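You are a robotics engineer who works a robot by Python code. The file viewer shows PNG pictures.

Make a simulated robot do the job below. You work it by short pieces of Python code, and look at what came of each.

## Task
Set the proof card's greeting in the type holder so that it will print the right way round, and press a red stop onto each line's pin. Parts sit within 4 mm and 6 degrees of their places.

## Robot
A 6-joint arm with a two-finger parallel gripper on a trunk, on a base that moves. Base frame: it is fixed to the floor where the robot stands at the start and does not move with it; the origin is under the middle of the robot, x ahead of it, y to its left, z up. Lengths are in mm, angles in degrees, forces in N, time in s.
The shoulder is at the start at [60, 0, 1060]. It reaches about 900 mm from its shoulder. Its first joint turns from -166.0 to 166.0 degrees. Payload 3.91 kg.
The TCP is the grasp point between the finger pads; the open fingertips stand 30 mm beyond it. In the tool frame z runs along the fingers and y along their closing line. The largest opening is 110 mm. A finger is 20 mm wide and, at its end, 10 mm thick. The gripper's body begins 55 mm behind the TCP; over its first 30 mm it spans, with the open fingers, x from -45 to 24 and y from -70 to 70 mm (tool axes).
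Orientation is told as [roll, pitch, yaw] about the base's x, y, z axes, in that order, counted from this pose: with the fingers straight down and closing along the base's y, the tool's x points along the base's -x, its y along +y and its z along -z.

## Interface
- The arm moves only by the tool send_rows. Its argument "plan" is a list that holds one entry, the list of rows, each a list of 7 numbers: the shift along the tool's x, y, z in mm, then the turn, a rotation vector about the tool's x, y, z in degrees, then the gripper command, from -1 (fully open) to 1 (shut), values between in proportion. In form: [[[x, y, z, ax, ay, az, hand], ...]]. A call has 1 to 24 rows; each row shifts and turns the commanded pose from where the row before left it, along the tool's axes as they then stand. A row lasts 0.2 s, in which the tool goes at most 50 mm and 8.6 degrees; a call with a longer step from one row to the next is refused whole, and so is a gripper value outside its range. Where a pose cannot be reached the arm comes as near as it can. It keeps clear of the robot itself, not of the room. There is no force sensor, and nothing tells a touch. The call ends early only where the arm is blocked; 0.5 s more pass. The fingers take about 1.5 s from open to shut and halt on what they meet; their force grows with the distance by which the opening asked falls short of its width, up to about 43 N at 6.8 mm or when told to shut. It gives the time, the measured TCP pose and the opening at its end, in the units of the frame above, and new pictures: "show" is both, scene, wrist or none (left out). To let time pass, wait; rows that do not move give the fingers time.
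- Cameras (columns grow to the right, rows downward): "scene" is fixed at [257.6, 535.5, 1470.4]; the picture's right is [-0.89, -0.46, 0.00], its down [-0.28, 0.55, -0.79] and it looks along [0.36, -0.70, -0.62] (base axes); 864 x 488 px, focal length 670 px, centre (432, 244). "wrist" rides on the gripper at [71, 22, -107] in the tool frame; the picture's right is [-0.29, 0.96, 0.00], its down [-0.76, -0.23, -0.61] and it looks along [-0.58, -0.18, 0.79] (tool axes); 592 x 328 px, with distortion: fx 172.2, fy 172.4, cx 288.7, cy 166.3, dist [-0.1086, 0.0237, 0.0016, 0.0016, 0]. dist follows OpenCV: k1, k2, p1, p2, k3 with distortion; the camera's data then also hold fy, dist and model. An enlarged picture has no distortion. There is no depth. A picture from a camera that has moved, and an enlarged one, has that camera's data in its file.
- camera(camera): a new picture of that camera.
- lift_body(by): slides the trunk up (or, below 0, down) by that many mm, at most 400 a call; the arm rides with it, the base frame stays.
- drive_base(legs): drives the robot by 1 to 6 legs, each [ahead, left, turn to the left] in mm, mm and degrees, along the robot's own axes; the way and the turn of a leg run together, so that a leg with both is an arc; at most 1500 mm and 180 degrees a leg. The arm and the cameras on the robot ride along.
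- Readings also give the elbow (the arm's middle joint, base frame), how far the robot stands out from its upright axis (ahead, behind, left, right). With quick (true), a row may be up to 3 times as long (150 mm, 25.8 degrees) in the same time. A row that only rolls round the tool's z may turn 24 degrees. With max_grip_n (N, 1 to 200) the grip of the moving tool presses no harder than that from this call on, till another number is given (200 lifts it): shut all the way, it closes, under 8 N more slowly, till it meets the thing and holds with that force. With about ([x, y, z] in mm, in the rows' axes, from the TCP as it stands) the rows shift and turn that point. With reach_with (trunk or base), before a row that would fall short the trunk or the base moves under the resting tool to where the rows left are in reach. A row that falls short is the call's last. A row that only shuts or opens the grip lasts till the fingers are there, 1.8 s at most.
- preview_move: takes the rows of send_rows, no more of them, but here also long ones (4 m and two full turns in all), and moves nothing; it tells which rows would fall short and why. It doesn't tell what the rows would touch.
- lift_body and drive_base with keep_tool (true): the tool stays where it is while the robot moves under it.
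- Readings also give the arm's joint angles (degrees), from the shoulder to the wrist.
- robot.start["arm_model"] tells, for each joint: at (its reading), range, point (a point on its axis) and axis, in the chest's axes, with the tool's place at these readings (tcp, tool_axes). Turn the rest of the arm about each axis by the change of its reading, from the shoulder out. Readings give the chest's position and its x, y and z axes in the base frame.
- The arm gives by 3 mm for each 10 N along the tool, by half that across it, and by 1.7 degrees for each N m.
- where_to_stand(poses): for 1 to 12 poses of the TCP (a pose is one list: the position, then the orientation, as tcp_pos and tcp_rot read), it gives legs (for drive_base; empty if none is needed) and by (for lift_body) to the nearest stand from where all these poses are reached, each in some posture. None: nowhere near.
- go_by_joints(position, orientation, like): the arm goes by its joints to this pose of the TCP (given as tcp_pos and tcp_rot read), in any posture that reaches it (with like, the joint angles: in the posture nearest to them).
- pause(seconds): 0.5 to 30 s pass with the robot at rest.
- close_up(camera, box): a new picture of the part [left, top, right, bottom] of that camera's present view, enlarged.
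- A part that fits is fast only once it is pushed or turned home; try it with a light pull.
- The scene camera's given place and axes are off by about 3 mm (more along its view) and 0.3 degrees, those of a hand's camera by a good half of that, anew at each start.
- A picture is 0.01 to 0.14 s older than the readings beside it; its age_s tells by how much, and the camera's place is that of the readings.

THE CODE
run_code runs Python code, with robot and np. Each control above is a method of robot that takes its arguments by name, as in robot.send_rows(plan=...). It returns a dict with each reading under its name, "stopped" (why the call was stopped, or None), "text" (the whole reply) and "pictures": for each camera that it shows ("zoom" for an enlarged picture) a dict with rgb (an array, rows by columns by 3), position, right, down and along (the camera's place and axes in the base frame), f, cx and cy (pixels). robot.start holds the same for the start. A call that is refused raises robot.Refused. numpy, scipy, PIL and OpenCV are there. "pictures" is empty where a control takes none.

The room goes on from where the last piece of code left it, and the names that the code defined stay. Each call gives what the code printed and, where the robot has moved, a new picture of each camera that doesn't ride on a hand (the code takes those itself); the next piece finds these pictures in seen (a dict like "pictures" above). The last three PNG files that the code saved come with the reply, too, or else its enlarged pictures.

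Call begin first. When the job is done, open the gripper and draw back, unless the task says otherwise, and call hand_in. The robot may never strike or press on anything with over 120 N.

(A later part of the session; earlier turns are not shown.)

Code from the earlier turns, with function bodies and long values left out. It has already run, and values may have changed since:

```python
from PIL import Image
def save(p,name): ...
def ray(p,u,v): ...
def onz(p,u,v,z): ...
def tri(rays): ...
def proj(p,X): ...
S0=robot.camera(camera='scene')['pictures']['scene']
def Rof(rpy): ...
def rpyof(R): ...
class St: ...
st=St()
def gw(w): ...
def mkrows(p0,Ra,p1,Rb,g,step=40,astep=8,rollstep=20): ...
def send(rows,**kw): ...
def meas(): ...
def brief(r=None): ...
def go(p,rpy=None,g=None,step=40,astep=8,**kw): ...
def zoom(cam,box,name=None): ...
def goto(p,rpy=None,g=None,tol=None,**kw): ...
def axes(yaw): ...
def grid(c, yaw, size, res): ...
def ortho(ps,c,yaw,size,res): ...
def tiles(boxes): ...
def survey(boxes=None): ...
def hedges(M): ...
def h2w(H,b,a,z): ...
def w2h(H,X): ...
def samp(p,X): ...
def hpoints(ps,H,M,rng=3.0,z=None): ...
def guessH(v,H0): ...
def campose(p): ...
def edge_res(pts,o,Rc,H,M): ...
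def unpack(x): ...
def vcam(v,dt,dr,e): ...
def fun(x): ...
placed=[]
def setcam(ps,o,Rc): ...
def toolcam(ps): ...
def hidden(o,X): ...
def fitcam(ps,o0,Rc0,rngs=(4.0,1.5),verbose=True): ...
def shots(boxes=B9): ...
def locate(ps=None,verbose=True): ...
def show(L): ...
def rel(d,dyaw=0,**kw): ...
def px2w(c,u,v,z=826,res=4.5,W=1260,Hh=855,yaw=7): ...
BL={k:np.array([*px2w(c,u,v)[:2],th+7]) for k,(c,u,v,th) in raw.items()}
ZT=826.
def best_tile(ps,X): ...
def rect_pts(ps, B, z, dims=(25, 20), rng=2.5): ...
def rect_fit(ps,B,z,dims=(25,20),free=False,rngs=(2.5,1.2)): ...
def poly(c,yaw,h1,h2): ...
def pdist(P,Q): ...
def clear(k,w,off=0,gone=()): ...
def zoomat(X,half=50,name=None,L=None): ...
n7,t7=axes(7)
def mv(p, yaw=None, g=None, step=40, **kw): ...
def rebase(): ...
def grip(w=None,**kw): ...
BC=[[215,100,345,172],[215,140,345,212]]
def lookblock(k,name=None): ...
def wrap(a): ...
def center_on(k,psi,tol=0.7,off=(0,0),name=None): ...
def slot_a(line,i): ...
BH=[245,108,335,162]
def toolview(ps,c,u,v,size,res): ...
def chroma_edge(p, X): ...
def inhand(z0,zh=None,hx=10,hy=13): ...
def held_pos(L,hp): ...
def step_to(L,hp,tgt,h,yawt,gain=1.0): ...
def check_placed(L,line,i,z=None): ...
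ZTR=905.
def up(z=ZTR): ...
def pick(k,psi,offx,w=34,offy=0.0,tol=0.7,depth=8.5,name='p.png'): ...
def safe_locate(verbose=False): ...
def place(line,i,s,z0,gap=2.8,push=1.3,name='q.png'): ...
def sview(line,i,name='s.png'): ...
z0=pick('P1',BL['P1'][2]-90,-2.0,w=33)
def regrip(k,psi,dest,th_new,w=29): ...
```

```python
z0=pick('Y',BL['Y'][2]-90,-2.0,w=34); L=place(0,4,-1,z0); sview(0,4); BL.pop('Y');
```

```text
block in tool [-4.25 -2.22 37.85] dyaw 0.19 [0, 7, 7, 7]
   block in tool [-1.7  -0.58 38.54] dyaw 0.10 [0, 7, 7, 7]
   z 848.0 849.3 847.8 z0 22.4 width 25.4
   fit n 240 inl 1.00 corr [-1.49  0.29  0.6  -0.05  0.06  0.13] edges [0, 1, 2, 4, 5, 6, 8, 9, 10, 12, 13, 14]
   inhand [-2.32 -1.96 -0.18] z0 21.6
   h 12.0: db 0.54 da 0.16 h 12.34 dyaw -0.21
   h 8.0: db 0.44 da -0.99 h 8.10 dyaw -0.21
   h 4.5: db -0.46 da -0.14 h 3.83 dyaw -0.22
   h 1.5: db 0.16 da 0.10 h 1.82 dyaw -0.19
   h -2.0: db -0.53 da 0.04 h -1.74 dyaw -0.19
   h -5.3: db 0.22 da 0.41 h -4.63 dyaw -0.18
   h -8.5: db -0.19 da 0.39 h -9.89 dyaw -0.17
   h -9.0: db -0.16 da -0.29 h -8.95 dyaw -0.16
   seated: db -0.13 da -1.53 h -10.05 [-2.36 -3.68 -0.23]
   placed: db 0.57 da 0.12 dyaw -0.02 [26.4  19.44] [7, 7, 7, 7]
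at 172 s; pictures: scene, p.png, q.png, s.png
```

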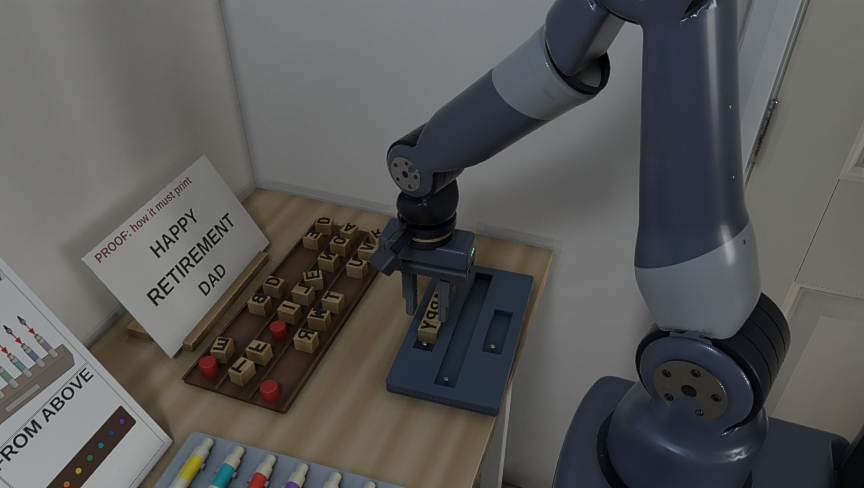

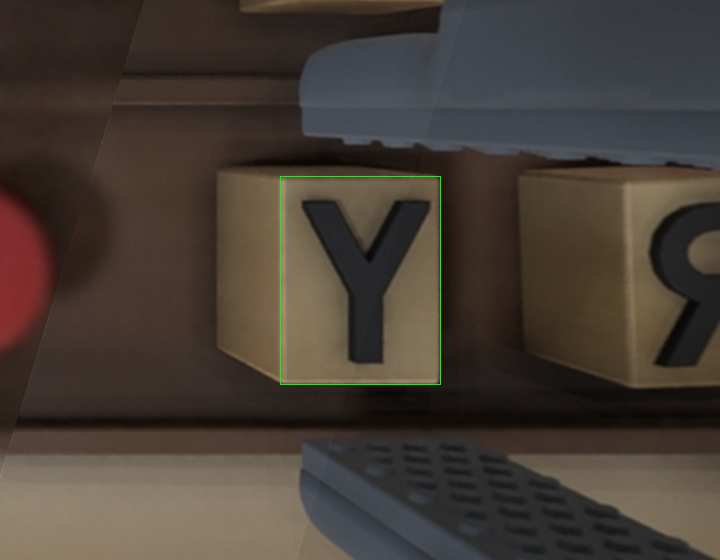

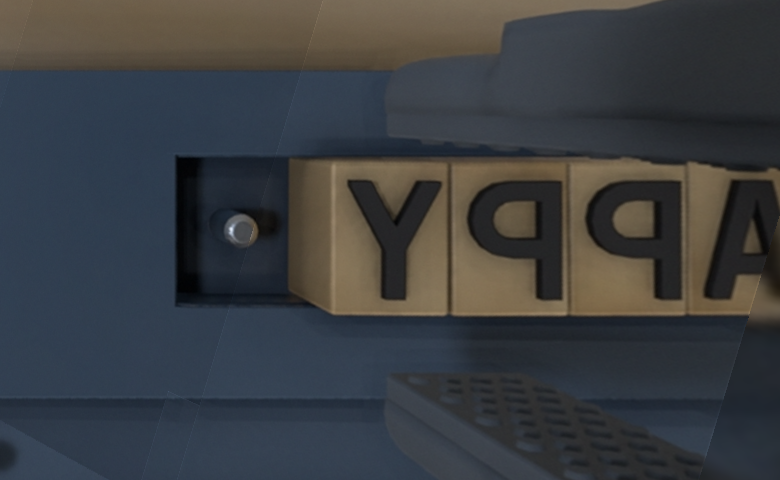

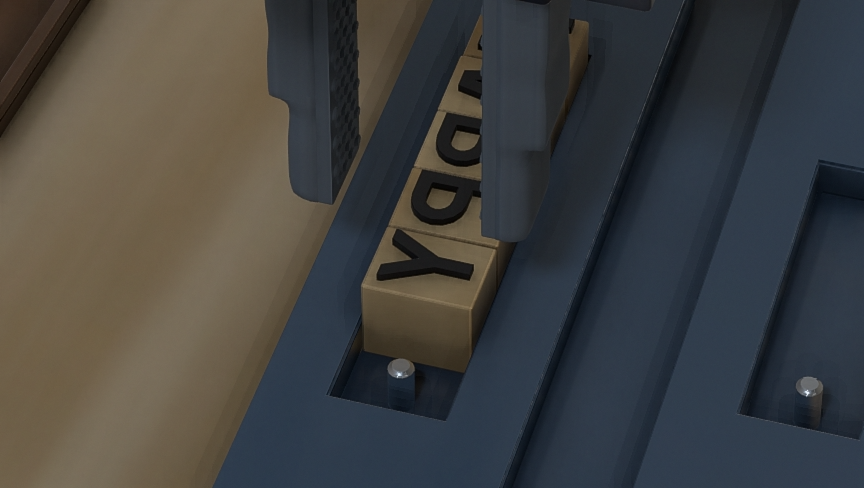

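```python
_inhand0=inhand
def inhand(z0,zh=None):
    v=_inhand0(z0,zh); v[2]+=0.2; return v
def do(k,line,i,s=-1,w=34,offx=None,psi=None,**kw):
    offx=(-2.0 if s<0 else 2.5) if offx is None else offx
    if psi is None: psi=(BL[k][2]+90*s+125)%360-125
    print(k,'psi',psi)
    z0=pick(k,psi,offx,w=w,**kw); BL.pop(k); L=place(line,i,s,z0); sview(line,i); return L
L=do('R1',1,0)
```

```text
R1 psi -83.6709083889791
   block in tool [-2.09 -1.74 39.  ] dyaw 2.73 [4, 7, 7, 7]
   block in tool [-1.95  0.22 38.33] dyaw 0.12 [1, 7, 7, 7]
   z 846.8 847.8 847.3 z0 21.3 width 25.2
   fit n 231 inl 0.98 corr [ 0.64  1.48  0.18 -0.05  0.06  0.07] edges [4, 5, 8, 9, 11, 12, 13, 15]
   inhand [-2.13   nan  0.25] z0 21.1
   h 12.0: db 0.19 da -0.58 h 11.69 dyaw -0.27
   h 8.0: db -0.36 da -1.10 h 8.35 dyaw -0.25
   h 4.5: db 0.58 da -0.03 h 4.09 dyaw -0.25
   h 1.5: db -0.08 da -0.47 h 1.52 dyaw -0.27
   h -2.0: db -0.52 da -0.09 h -1.30 dyaw -0.27
   h -5.3: db 0.46 da 0.10 h -4.66 dyaw -0.26
   h -8.5: db 0.45 da 0.04 h -9.18 dyaw -0.28
   h -9.0: db -0.14 da 0.95 h -9.88 dyaw -0.30
   seated: db -0.12 da -0.34 h -9.82 [-2.13 -1.48 -0.07]
   placed: db 0.19 da 0.89 dyaw -0.40 [26.07 19.86] [6, 7, 7, 7]
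at 190 s; pictures: scene, p.png, q.png, s.png
```

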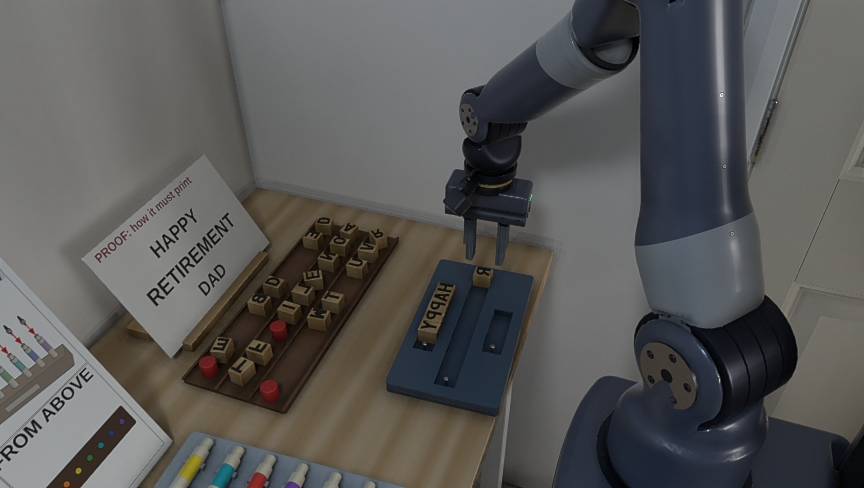

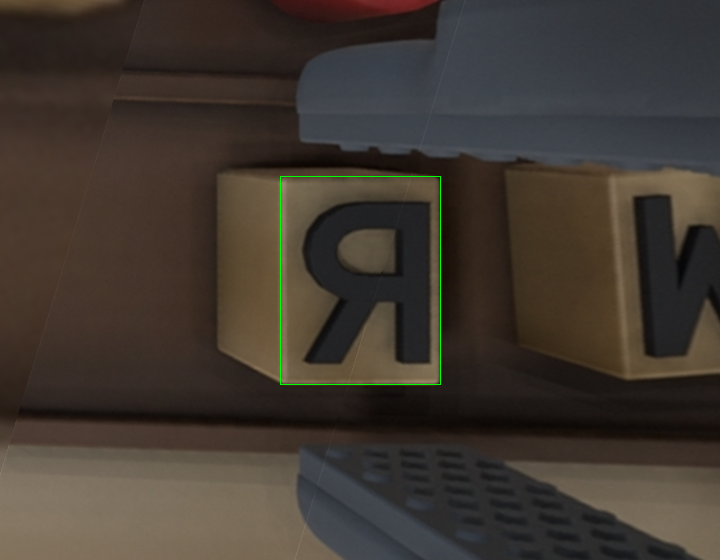

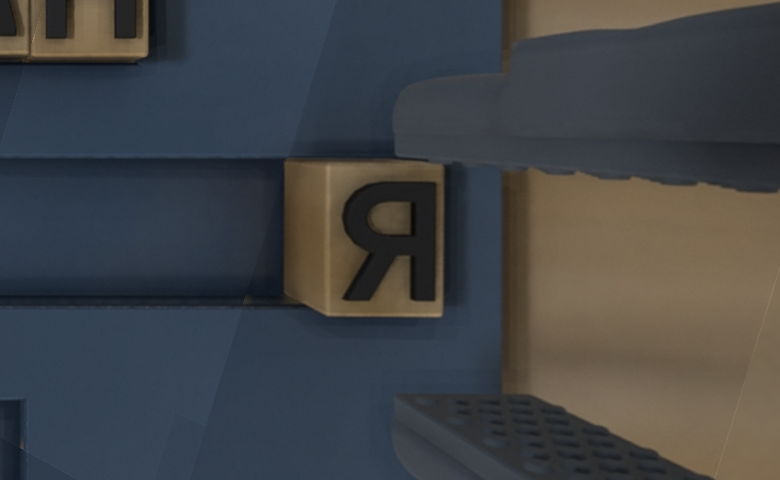

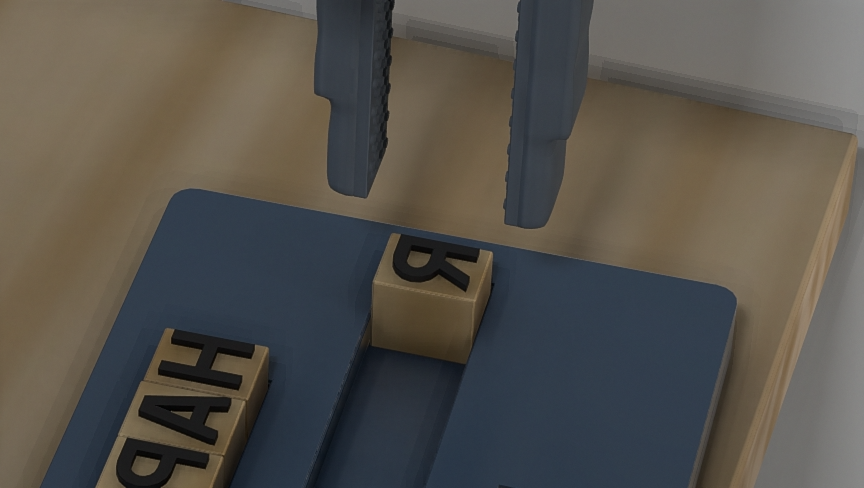

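```python
assert len(placed)==6
L=do('E3',1,1)
```

```text
E3 psi -82.97099023515507
   block in tool [-4.32 -0.26 40.31] dyaw -0.15 [0, 7, 7, 7]
   block in tool [-1.68 -1.1  40.48] dyaw -0.04 [0, 7, 7, 7]
   block in tool [-1.61  0.55 38.61] dyaw -0.09 [0, 7, 7, 7]
   z 849.4 849.3 849.1 z0 23.3 width 25.4
   fit n 268 inl 0.98 corr [ 0.41  2.29  1.26 -0.06  0.03  0.05] edges [4, 5, 8, 9, 10, 11, 12, 13, 15]
   inhand [-2.02 -1.66 -0.1 ] z0 22.0
   h 12.0: db 0.94 da -0.57 h 11.03 dyaw -0.03
   h 8.0: db -0.51 da 0.43 h 8.30 dyaw -0.02
   h 4.5: db -0.10 da 0.29 h 4.93 dyaw -0.02
   h 1.5: db 0.19 da 0.25 h 1.37 dyaw -0.05
   h -2.0: db -0.61 da 0.08 h -1.89 dyaw -0.04
   h -5.3: db 0.17 da 0.29 h -4.86 dyaw -0.11
   h -8.5: db 0.14 da 0.15 h -8.73 dyaw -0.05
   h -9.0: db 0.13 da 0.32 h -8.52 dyaw -0.08
   seated: db 0.12 da -1.17 h -11.23 [-2.11 -3.96 -1.1 ]
   placed: db 0.52 da 0.47 dyaw 0.12 [26.32 19.44] [7, 7, 7, 7]
at 209 s; pictures: scene, p.png, q.png, s.png
```

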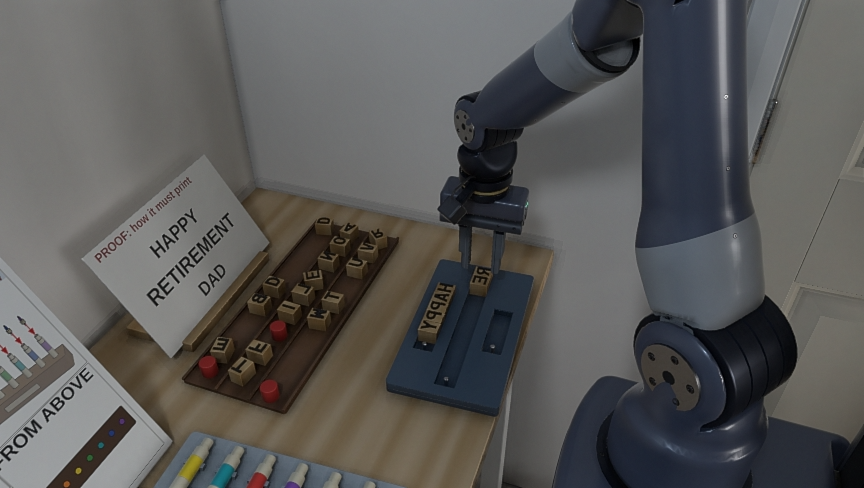

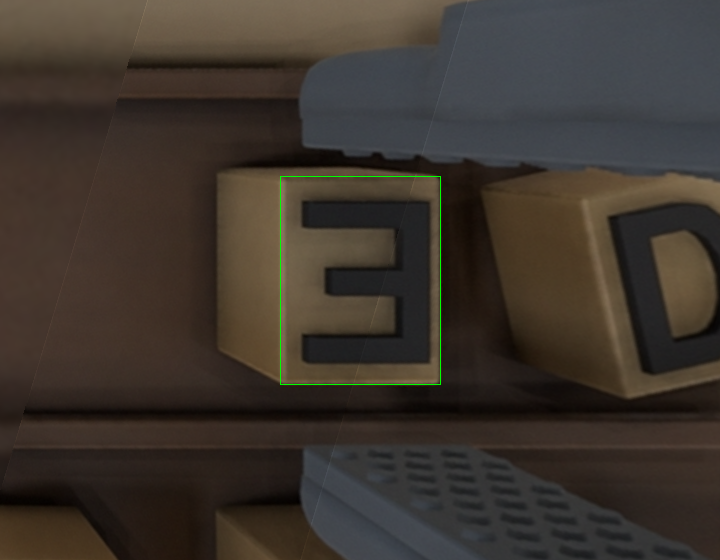

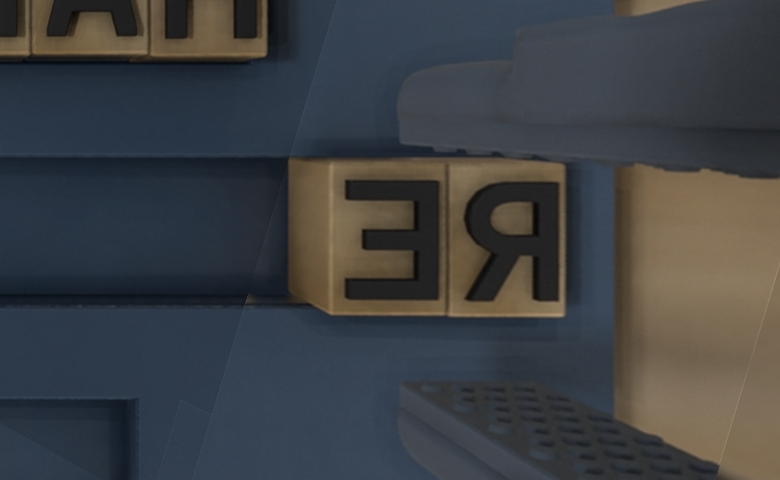

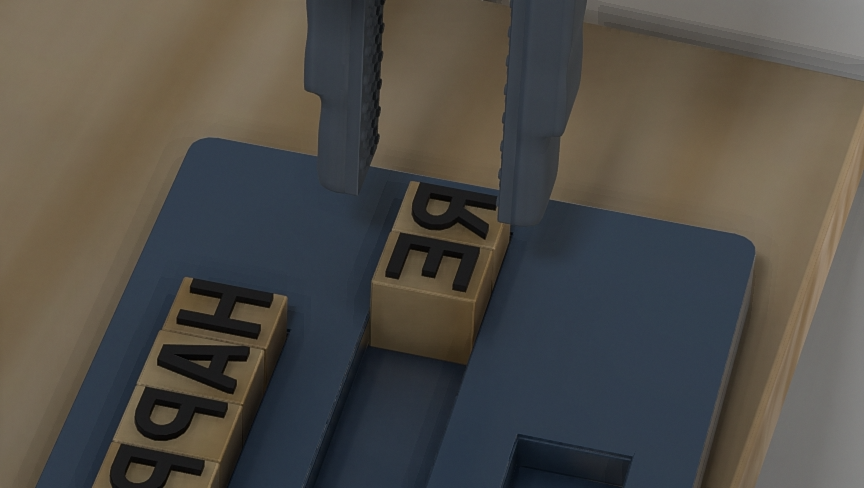

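```python
L=do('T2',1,2)
```

```text
T2 psi -81.88442261272553
   block in tool [-3.36 -0.85 39.67] dyaw 0.10 [0, 7, 7, 7]
   block in tool [-2.16 -0.96 39.14] dyaw 0.10 [0, 7, 7, 7]
   block in tool [-1.19  0.66 38.19] dyaw 0.00 [1, 7, 7, 7]
   block in tool [-2.27  0.2  38.64] dyaw 0.11 [1, 7, 7, 7]
   z 848.7 849.1 849.8 z0 23.2 width 25.1
   fit n 267 inl 0.99 corr [ 0.28  1.65  0.48 -0.08  0.03  0.01] edges [4, 5, 8, 9, 10, 11, 12, 13, 15]
   inhand [-1.78 -1.23  0.05] z0 22.0
   h 12.0: db -0.11 da -0.20 h 12.74 dyaw -0.19
   h 8.0: db 0.19 da -0.19 h 8.33 dyaw -0.17
   h 4.5: db -0.36 da 0.51 h 4.21 dyaw -0.19
   h 1.5: db -0.75 da 0.36 h 1.60 dyaw -0.21
   h 7.5: db -0.31 da 0.22 h 7.23 dyaw -0.18
   h 4.5: db 1.00 da -0.53 h 4.80 dyaw -0.18
   h 1.5: db 0.23 da 0.43 h 1.96 dyaw -0.18
   h -2.0: db 0.03 da -1.04 h -1.28 dyaw -0.18
   h -5.3: db 0.03 da 0.62 h -6.03 dyaw -0.16
   h -8.5: db -0.33 da 0.34 h -9.15 dyaw -0.15
   h -9.0: db -0.04 da 0.01 h -8.82 dyaw -0.14
   seated: db 0.25 da -1.18 h -11.48 [-1.8  -3.85 -1.08]
   placed: db 0.60 da 0.16 dyaw 0.28 [26.26 19.29] [7, 7, 7, 7]
at 229 s; pictures: scene, p.png, q.png, s.png
```

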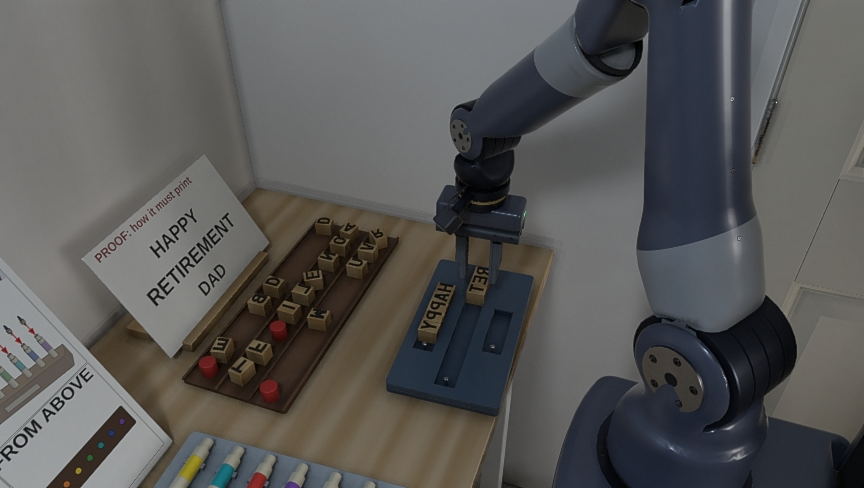

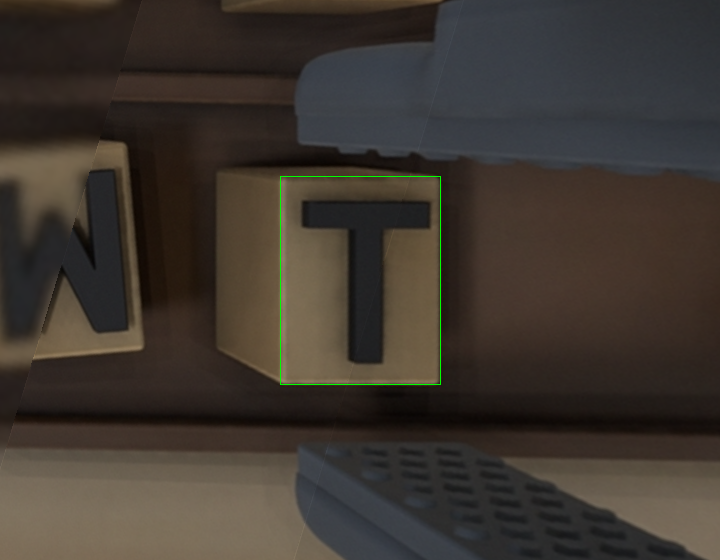

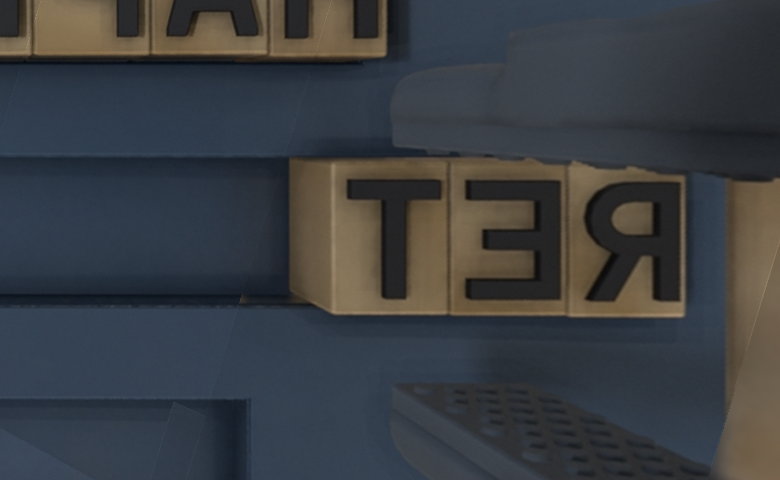

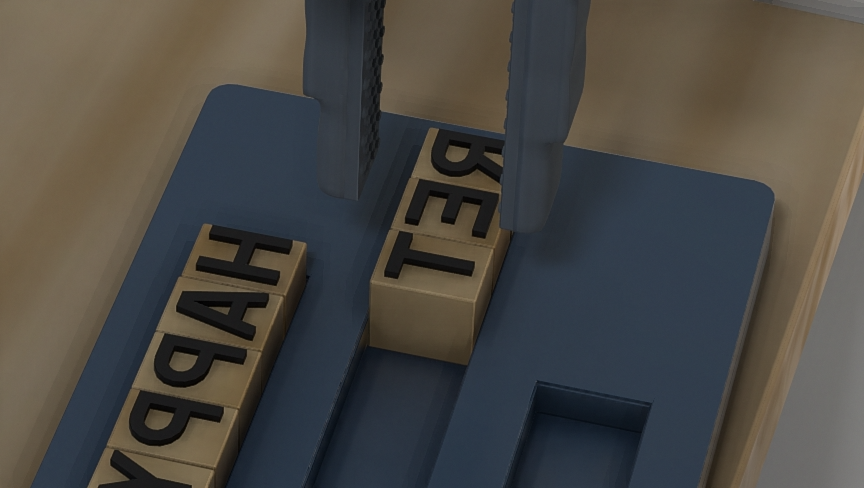

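```python
assert len(placed)==8
L=do('I',1,3,w=33)
for k in ('R2','E2','M','E1','N','D1','D2'):
    print(k,[(w,off,clear(k,w,off)[0]) for w in (31,33) for off in (-3,0,2,4)])
```

```text
I psi -85.00310098278258
   block in tool [-3.06 -2.06 40.92] dyaw 0.16 [1, 7, 7, 7]
   block in tool [-2.25  0.29 41.02] dyaw 0.11 [0, 7, 7, 7]
   z 847.4 848.3 847.5 z0 21.7 width 25.2
   fit n 259 inl 0.98 corr [ 0.69  0.3  -0.46 -0.08  0.06  0.09] edges [4, 5, 8, 9, 10, 11, 12, 13]
   inhand [-2.58 -2.42 -0.3 ] z0 21.3
   h 12.0: db 0.81 da 0.10 h 12.38 dyaw 0.03
   h 8.0: db -0.14 da -0.01 h 7.82 dyaw 0.03
   h 4.5: db -0.05 da 0.97 h 4.64 dyaw 0.03
   h 1.5: db -0.28 da -0.39 h 1.38 dyaw 0.04
   h -2.0: db -0.03 da -0.18 h -1.74 dyaw 0.05
   h -5.3: db 0.27 da -0.16 h -5.21 dyaw 0.03
   h -8.5: db -0.10 da -0.16 h -8.18 dyaw -0.01
   h -9.0: db -0.16 da 0.71 h -8.61 dyaw -0.03
   seated: db -0.16 da -0.86 h -10.88 [-2.67 -2.25 -0.34]
   placed: db 0.57 da 0.95 dyaw -0.04 [26.3  19.58] [7, 7, 7, 7]
R2 [(31, -3, (0.8, 'V')), (31, 0, (2.9, 'V')), (31, 2, (4.7, 'V')), (31, 4, (6.6, 'V')), (33, -3, (0.1, 'V')), (33, 0, (2.5, 'V')), (33, 2, (4.4, 'V')), (33, 4, (6.4, 'V'))]
E2 [(31, -3, (-0.9, 'L')), (31, 0, (1.7, 'L')), (31, 2, (3.7, 'L')), (31, 4, (5.7, 'L')), (33, -3, (-0.9, 'L')), (33, 0, (1.7, 'L')), (33, 2, (3.7, 'L')), (33, 4, (5.7, 'L'))]
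M [(31, -3, (18.7, 'S2')), (31, 0, (20.9, 'S2')), (31, 2, (19.9, 'L')), (31, 4, (18.0, 'L')), (33, -3, (18.0, 'S2')), (33, 0, (20.3, 'S2')), (33, 2, (19.8, 'L')), (33, 4, (17.8, 'L'))]
E1 [(31, -3, (16.6, 'T1')), (31, 0, (19.4, 'T1')), (31, 2, (21.3, 'T1')), (31, 4, (23.2, 'T1')), (33, -3, (16.3, 'T1')), (33, 0, (19.1, 'T1')), (33, 2, (21.0, 'T1')), (33, 4, (22.9, 'T1'))]
N [(31, -3, (9.3, 'U')), (31, 0, (9.3, 'U')), (31, 2, (9.3, 'U')), (31, 4, (9.3, 'U')), (33, -3, (8.3, 'U')), (33, 0, (8.3, 'U')), (33, 2, (8.3, 'U')), (33, 4, (8.3, 'U'))]
D1 [(31, -3, (9.3, 'L')), (31, 0, (9.2, 'L')), (31, 2, (9.2, 'L')), (31, 4, (9.2, 'L')), (33, -3, (8.3, 'L')), (33, 0, (8.2, 'L')), (33, 2, (8.2, 'L')), (33, 4, (8.2, 'L'))]
D2 [(31, -3, (7.9, 'A2')), (31, 0, (8.9, 'A2')), (31, 2, (9.6, 'A2')), (31, 4, (10.2, 'A2')), (33, -3, (7.0, 'A2')), (33, 0, (8.0, 'A2')), (33, 2, (8.6, 'A2')), (33, 4, (9.3, 'A2'))]
at 247 s; pictures: scene, p.png, q.png, s.png
```

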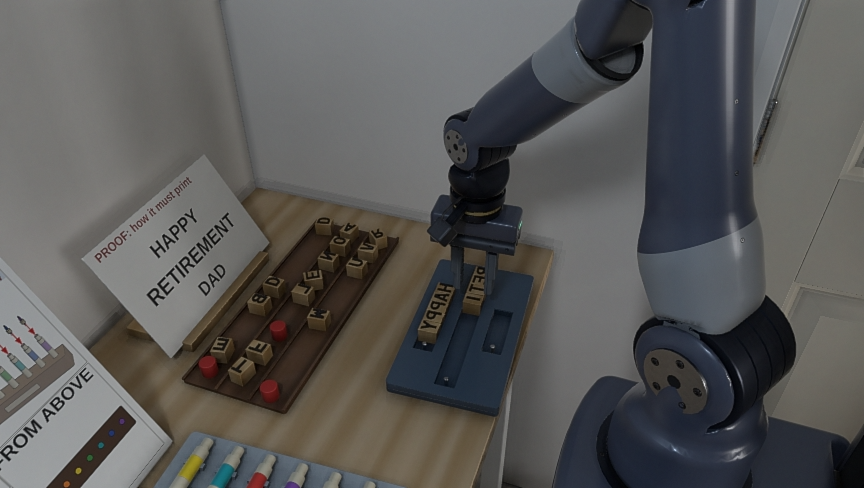

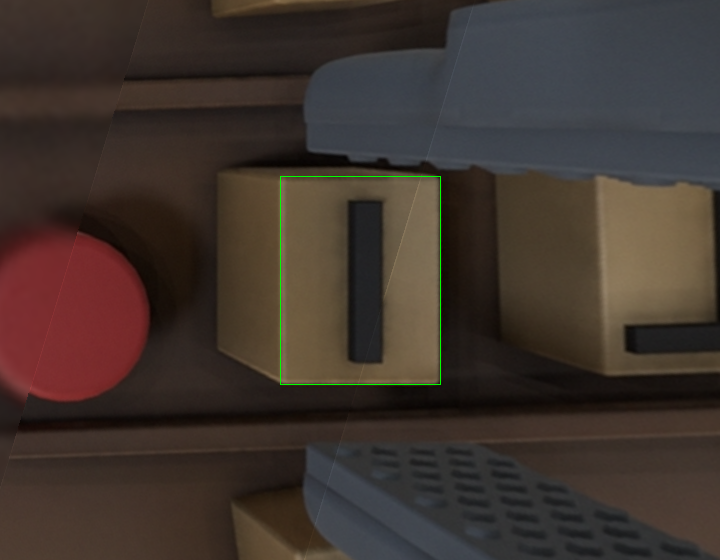

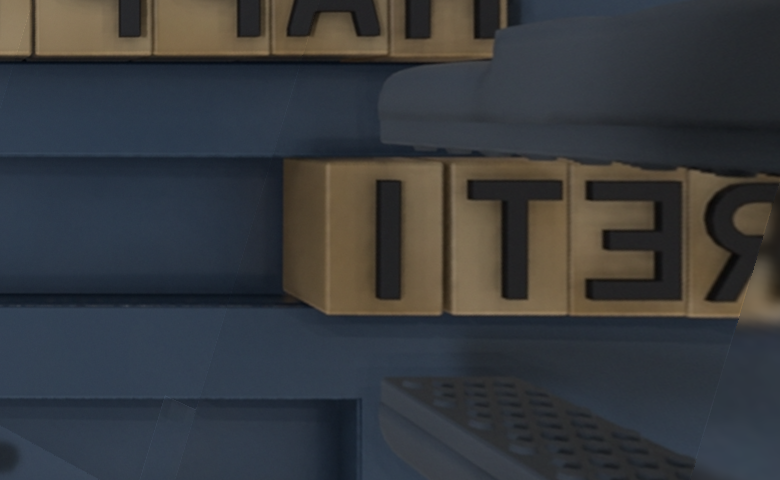

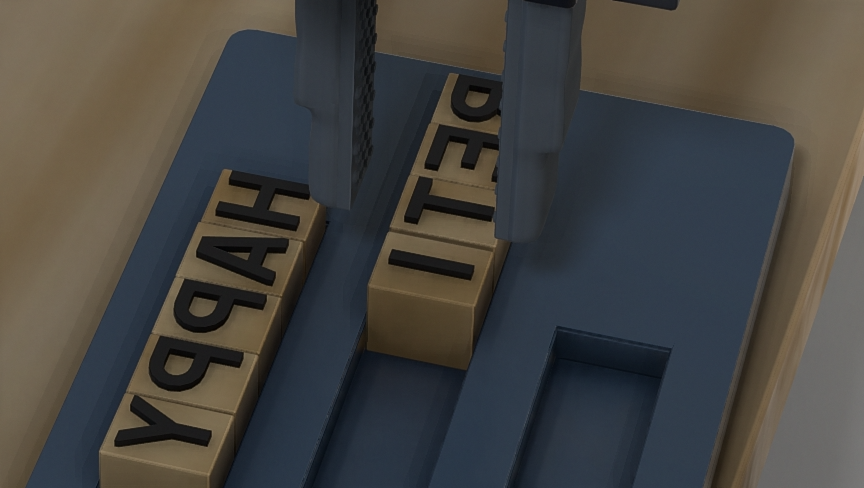

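```python
def do(k,line,i,s=-1,w=34,offx=None,psi=None,**kw):
    offx=(-2.0 if s<0 else 2.5) if offx is None else offx
    if psi is None: psi=(BL[k][2]+90*s+125)%360-125
    print(k,'psi',psi)
    z0=pick(k,psi,offx,w=w,**kw); BL.pop(k); L=place(line,i,s,z0,gap=3.2,push=2.0); sview(line,i); return L
up(); B=BL['R2']; mv(np.r_[B[:2],ZTR]+40*t7,55); brief()
w=robot.camera(camera='wrist')['pictures']['wrist']; Image.fromarray(w['rgb']).resize((1184,656),Image.LANCZOS).save('a.png')
zoom('scene',[260,60,560,290],'b.png');
```

```text
t 251.9 pos [719.1, -144.7, 905.8] rot [-0.1, 0.1, 55.1] w 32.5 q [25.8, 44.8, 0.0, 70.6, -0.1, 64.5, -73.9]
at 252 s; pictures: scene, a.png, b.png
```

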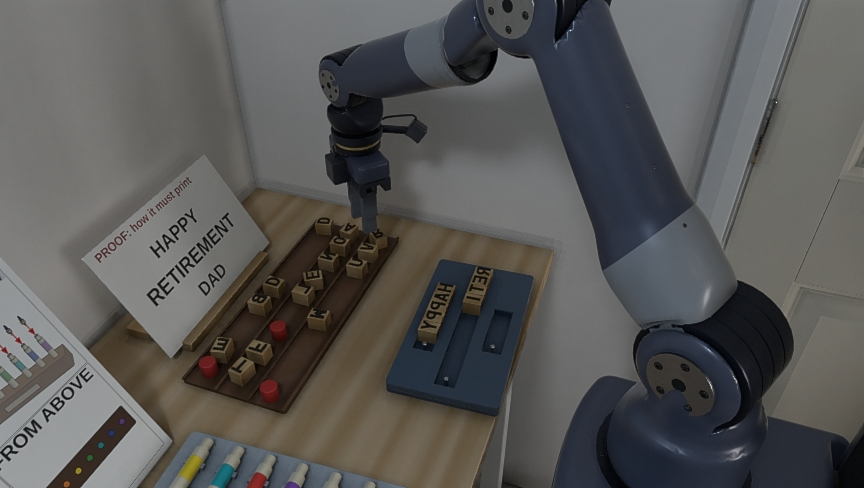

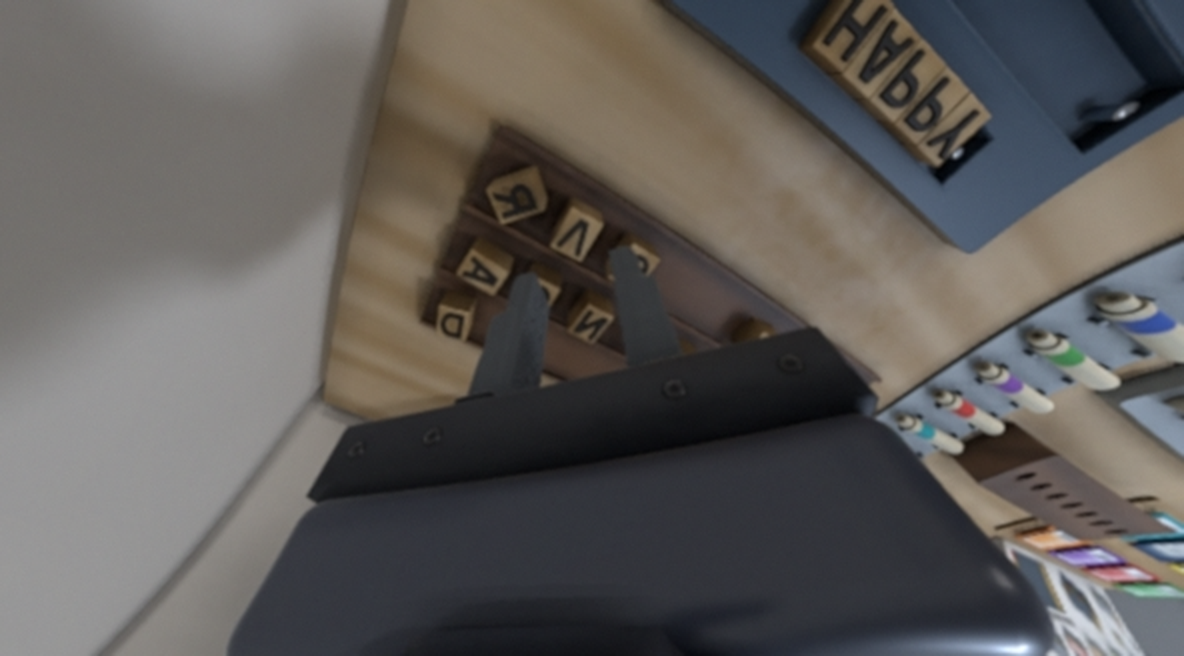

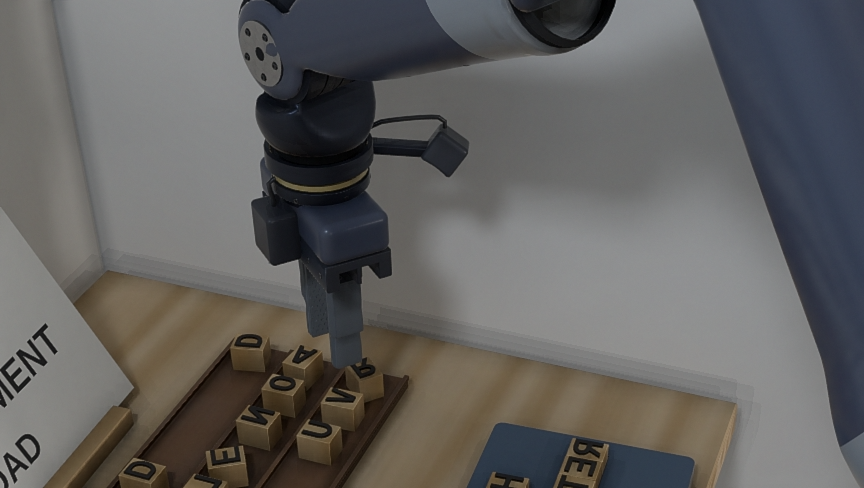

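```python
print('table side t',[round(float(onz(w,u,v,802)@t7),1) for u,v in ((203,2),(180,90),(165,170))])
def hline(p,u,v):
    o,d=ray(p,u,v); return o[:2],d[:2]/np.linalg.norm(d[:2])
for (a,b) in (((222,10),(150,206)),((250,160),(90,284))):
    o1,d1=hline(S0,*a);o2,d2=hline(w,*b); s=np.linalg.solve(np.c_[d1,-d2],o2-o1); X=o1+s[0]*d1; print('corner',X,'t',X@t7[:2])
# camera housing corners seen from the scene camera
print('cam t',w['position']@t7)
```

```text
table side t [-358.6, -359.7, -359.6]
corner [1029.73 -251.59] t -375.204798435939
corner [1031.38 -251.02] t -374.8412723814476
cam t -269.3013532299604
at 252 s; pictures: none, as the robot has not moved
```

```python
L=do('R2',1,4,w=33,offx=-2.8)
```

```text
R2 psi 55.0077657553222
   block in tool [-1.41  0.3  36.97] dyaw 0.17 [1, 7, 0, 7]
Traceback (most recent call last):
  File "code37", line 1, in <module>
    L=do('R2',1,4,w=33,offx=-2.8)
  File "code35", line 6, in do
    z0=pick(k,psi,offx,w=w,**kw); BL.pop(k); L=place(line,i,s,z0,gap=3.2,push=2.0); sview(line,i); return L
  File "code26", line 8, in pick
    e=center_on(k,psi,tol=tol,off=(offx,offy),name=name)
  File "code20", line 7, in center_on
    if sum(c>=4 for c in cnt)<3: raise RuntimeError('bad block fit')
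                                 ^^^^^^^^^^^^^^^^^^^^^^^^^^^^^^^^^^^
RuntimeError: bad block fit
at 254 s; pictures: scene, p.png
```

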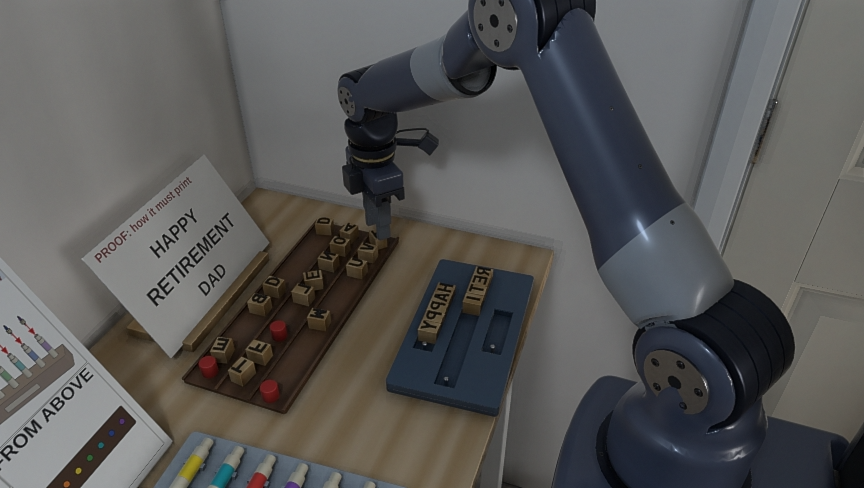

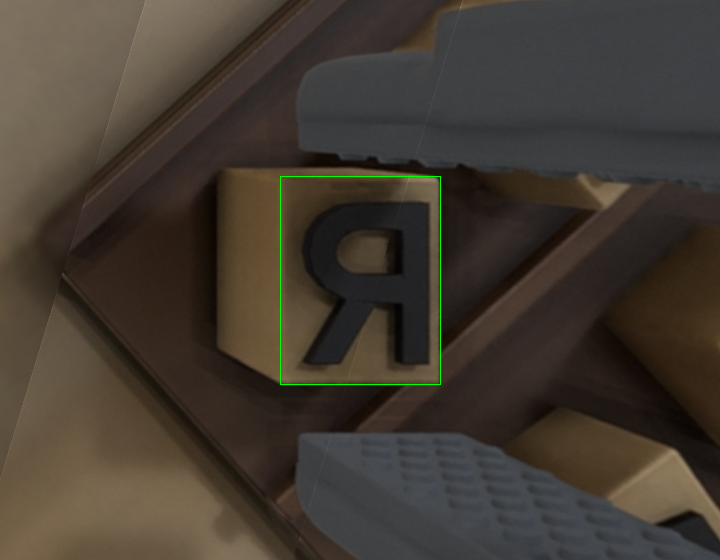

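```python
def center_on(k,psi,tol=0.7,off=(0,0),name=None):
    for it in range(6):
        B,cnt,pt,Rt=lookblock(k,name); e=Rt.T@(np.r_[B[:2],ZT]-pt); ex=e[:2]-np.array(off)
        dyaw=(B[2]-rpyof(Rt)[2]+45)%90-45
        print('   block in tool',e,'dyaw %.2f'%dyaw,cnt)
        if max(cnt[:2])<6 or max(cnt[2:])<6: raise RuntimeError('bad block fit')
        if np.abs(ex).max()<tol and abs(dyaw)<1.5: break
        d=Rt@np.r_[ex,0]; d[2]=0; mv(st.p+d,st.yaw+(dyaw if abs(dyaw)>1 else 0))
    else: raise RuntimeError('not centred')
    return e
L=do('R2',1,4,w=33,offx=-2.8)
```

```text
R2 psi 55.0077657553222
   block in tool [-2.39  1.2  39.53] dyaw 0.09 [1, 7, 0, 7]
   block in tool [-2.7  0.1 40.2] dyaw 0.11 [0, 7, 0, 7]
   z 847.9 848.0 847.3 z0 21.7 width 25.3
   fit n 265 inl 0.98 corr [ 0.11  0.32 -0.74 -0.06  0.07  0.04] edges [0, 1, 2, 4, 5, 8, 9, 10, 12, 13]
   inhand [-3.33  2.62 -0.09] z0 21.3
Traceback (most recent call last):
  File "code38", line 12, in <module>
    L=do('R2',1,4,w=33,offx=-2.8)
  File "code35", line 6, in do
    z0=pick(k,psi,offx,w=w,**kw); BL.pop(k); L=place(line,i,s,z0,gap=3.2,push=2.0); sview(line,i); return L
                                               ~~~~~^^^^^^^^^^^^^^^^^^^^^^^^^^^^^^
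  File "code26", line 25, in place
    if not np.isfinite(ih[[0,2]]).all() or abs(ih[2])>1.0 or (np.isfinite(ih[1]) and abs(ih[0]-ih[1])>1.2): raise RuntimeError('odd in-hand pose')
                                                                                                            ^^^^^^^^^^^^^^^^^^^^^^^^^^^^^^^^^^^^^^
RuntimeError: odd in-hand pose
at 264 s; pictures: scene, p.png
```

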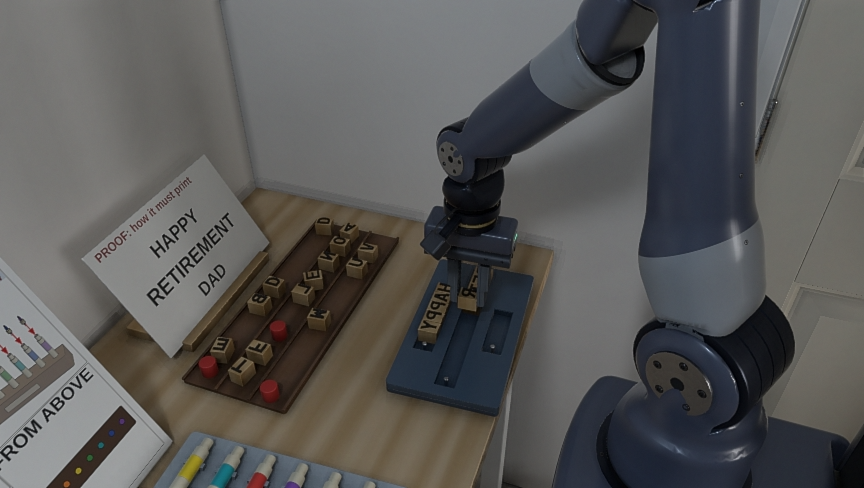

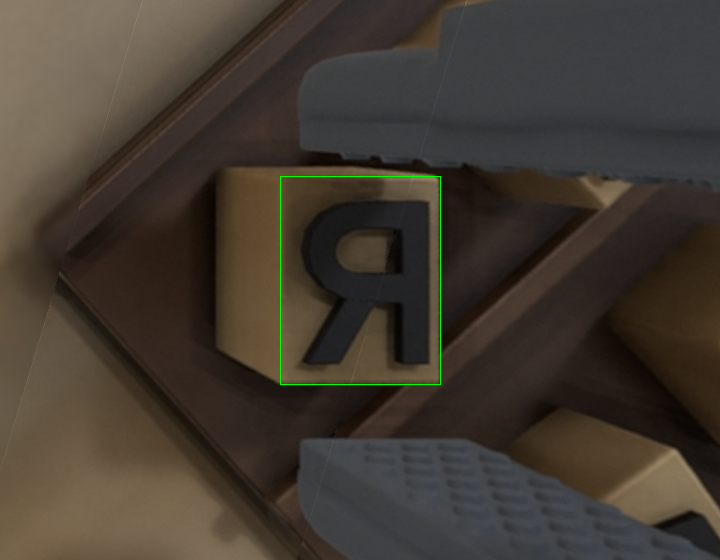

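```python
def inhand(z0,zh=None,hx=10,hy=13):
    zh=zh or zoom('wrist',BH); p=toolcam([zh])[0]; w=np.linspace(-1,1,7)
    def run(f,cs,s):
        v=[chroma_edge(p,f(s[:,None]+0*w[None,:],c+w[None,:]+0*s[:,None])) for c in cs]; v=[s[0]+0.1*x for x in v if x is not None]
        return float(np.median(v)) if len(v)>=2 else np.nan
    xb=run(lambda s,c:np.stack([hx+s,c,0*s+z0+22],-1),(-9,-6,-3,0,3,6,9),np.arange(-5.5,5.51,0.1))+0.2
    xf=xb-run(lambda s,c:np.stack([xb-hx-s,c,0*s+z0],-1),(-10,-7,-4,-1,2,5,8),np.arange(-1.3,1.31,0.1))-0.2
    y0=-run(lambda s,c:np.stack([0*s+xb+hx-0.3,-hy-s,z0+c],-1),(13,15,17,19),np.arange(-2,2.01,0.1))+0.15
    return np.array([xb,xf,y0])
zh=zoom('wrist',BH,'a.png'); print(inhand(21.3,zh)); sview(1,4)
```

```text
[-3.35   nan -0.11]
at 264 s; pictures: a.png, s.png
```

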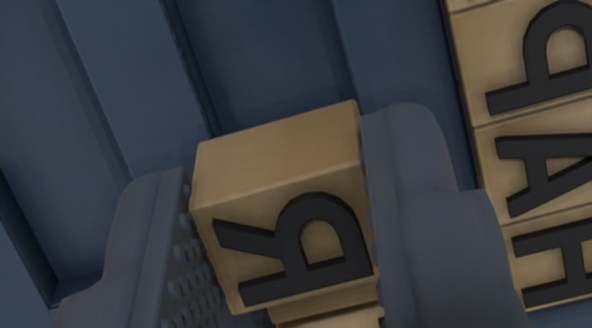

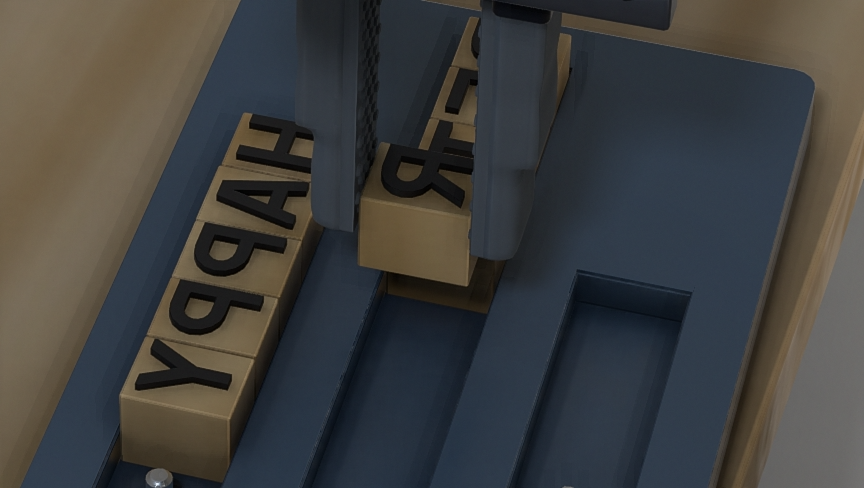

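```python
L=place(1,4,-1,21.3,gap=3.2,push=2.0); sview(1,4)
```

```text
fit n 255 inl 0.98 corr [ 0.34  0.81  0.92 -0.07  0.06  0.07] edges [0, 1, 2, 4, 5, 8, 9, 10, 12, 13]
   inhand [-3.35 -2.98 -0.1 ] z0 21.3
   h 12.0: db 0.75 da -0.88 h 12.19 dyaw 0.16
   h 8.0: db -0.93 da 0.37 h 8.61 dyaw 0.16
   h 4.5: db 0.51 da 0.11 h 5.02 dyaw 0.16
   h 1.5: db -0.13 da 0.07 h 1.73 dyaw 0.18
   h -2.0: db 0.59 da 0.15 h -2.17 dyaw 0.17
   h -5.3: db -0.31 da 0.91 h -5.30 dyaw 0.17
   h -8.5: db 0.09 da 0.23 h -8.77 dyaw 0.18
   h -9.0: db -0.42 da -0.20 h -9.74 dyaw 0.14
   seated: db -0.40 da -2.03 h -9.93 [-3.34   nan -0.19]
   placed: db 0.16 da 0.15 dyaw 0.43 [25.76 19.49] [5, 7, 7, 7]
at 272 s; pictures: scene, q.png, s.png
```

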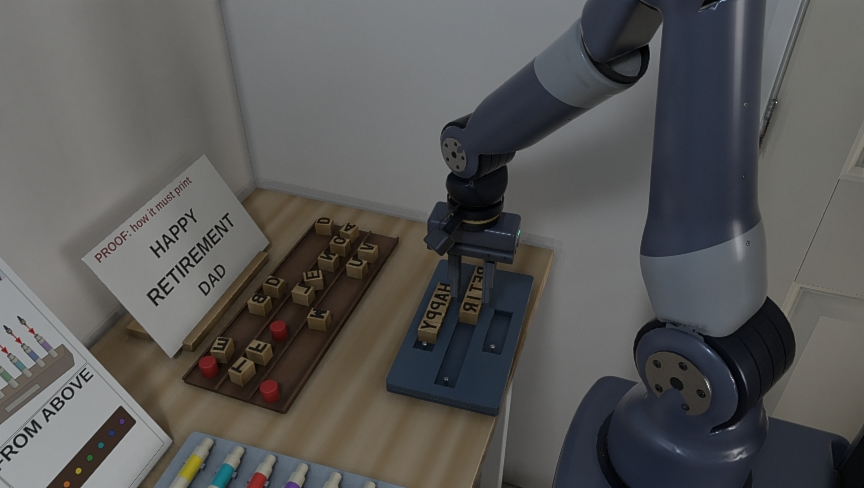

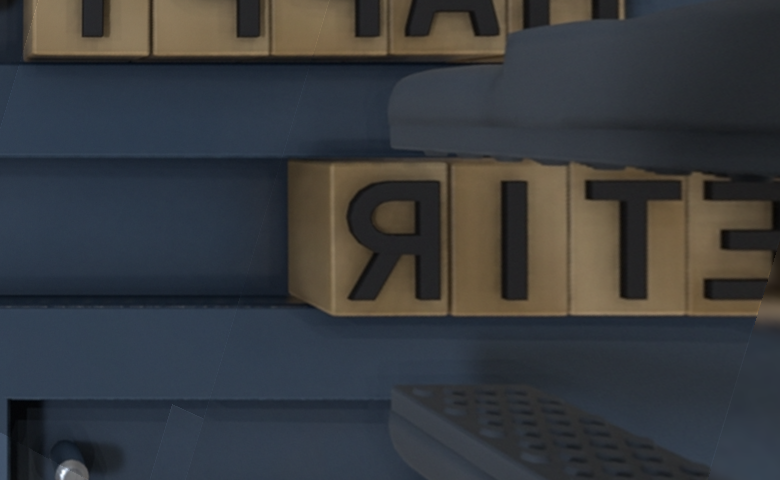

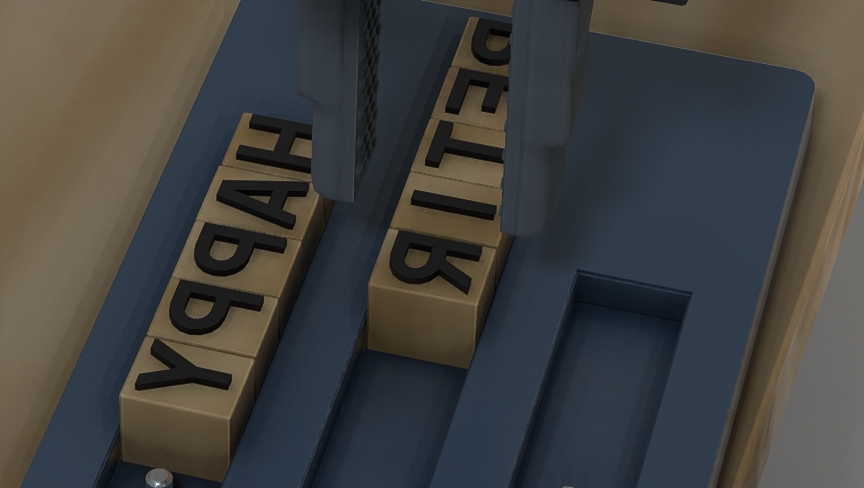

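```python
L=do('E2',1,5,w=33,offx=-2.8)
```

```text
E2 psi 130.61194369756504
   block in tool [-3.97  1.21 39.85] dyaw 0.66 [5, 7, 2, 7]
   block in tool [-2.87  1.19 40.01] dyaw 0.55 [4, 7, 2, 7]
   block in tool [-3.22 -0.87 40.42] dyaw 0.26 [4, 7, 1, 7]
   block in tool [-3.19 -0.12 40.62] dyaw 0.98 [4, 7, 7, 7]
   z 847.1 846.9 847.5 z0 21.2 width 25.3
   fit n 248 inl 0.98 corr [-0.12  1.15  0.45 -0.1   0.06  0.1 ] edges [0, 1, 2, 4, 5, 6, 8, 9, 10, 12, 13, 14]
   inhand [-3.31 -3.02 -0.19] z0 21.0
   h 12.0: db 0.53 da 0.47 h 12.01 dyaw -0.00
   h 8.0: db -0.15 da 0.28 h 7.81 dyaw -0.01
   h 4.5: db 0.22 da -0.40 h 4.22 dyaw 0.00
   h 1.5: db 0.51 da 0.49 h 2.13 dyaw 0.01
   h 7.5: db 0.97 da -0.18 h 7.66 dyaw -0.01
   h 4.5: db 0.17 da 0.56 h 4.24 dyaw -0.00
   h 1.5: db 0.09 da 0.45 h 1.93 dyaw 0.01
   h -2.0: db -0.32 da -0.72 h -2.29 dyaw -0.01
   h -5.3: db 0.08 da 0.30 h -5.48 dyaw -0.01
   h -8.5: db -0.46 da 0.26 h -8.14 dyaw -0.02
   h -9.0: db 0.08 da -0.28 h -8.63 dyaw -0.02
   seated: db 0.08 da -2.20 h -10.79 [-3.34 -4.6  -0.2 ]
   placed: db 0.39 da -0.10 dyaw -0.00 [25.87 19.5 ] [6, 7, 7, 7]
at 301 s; pictures: scene, p.png, q.png, s.png
```

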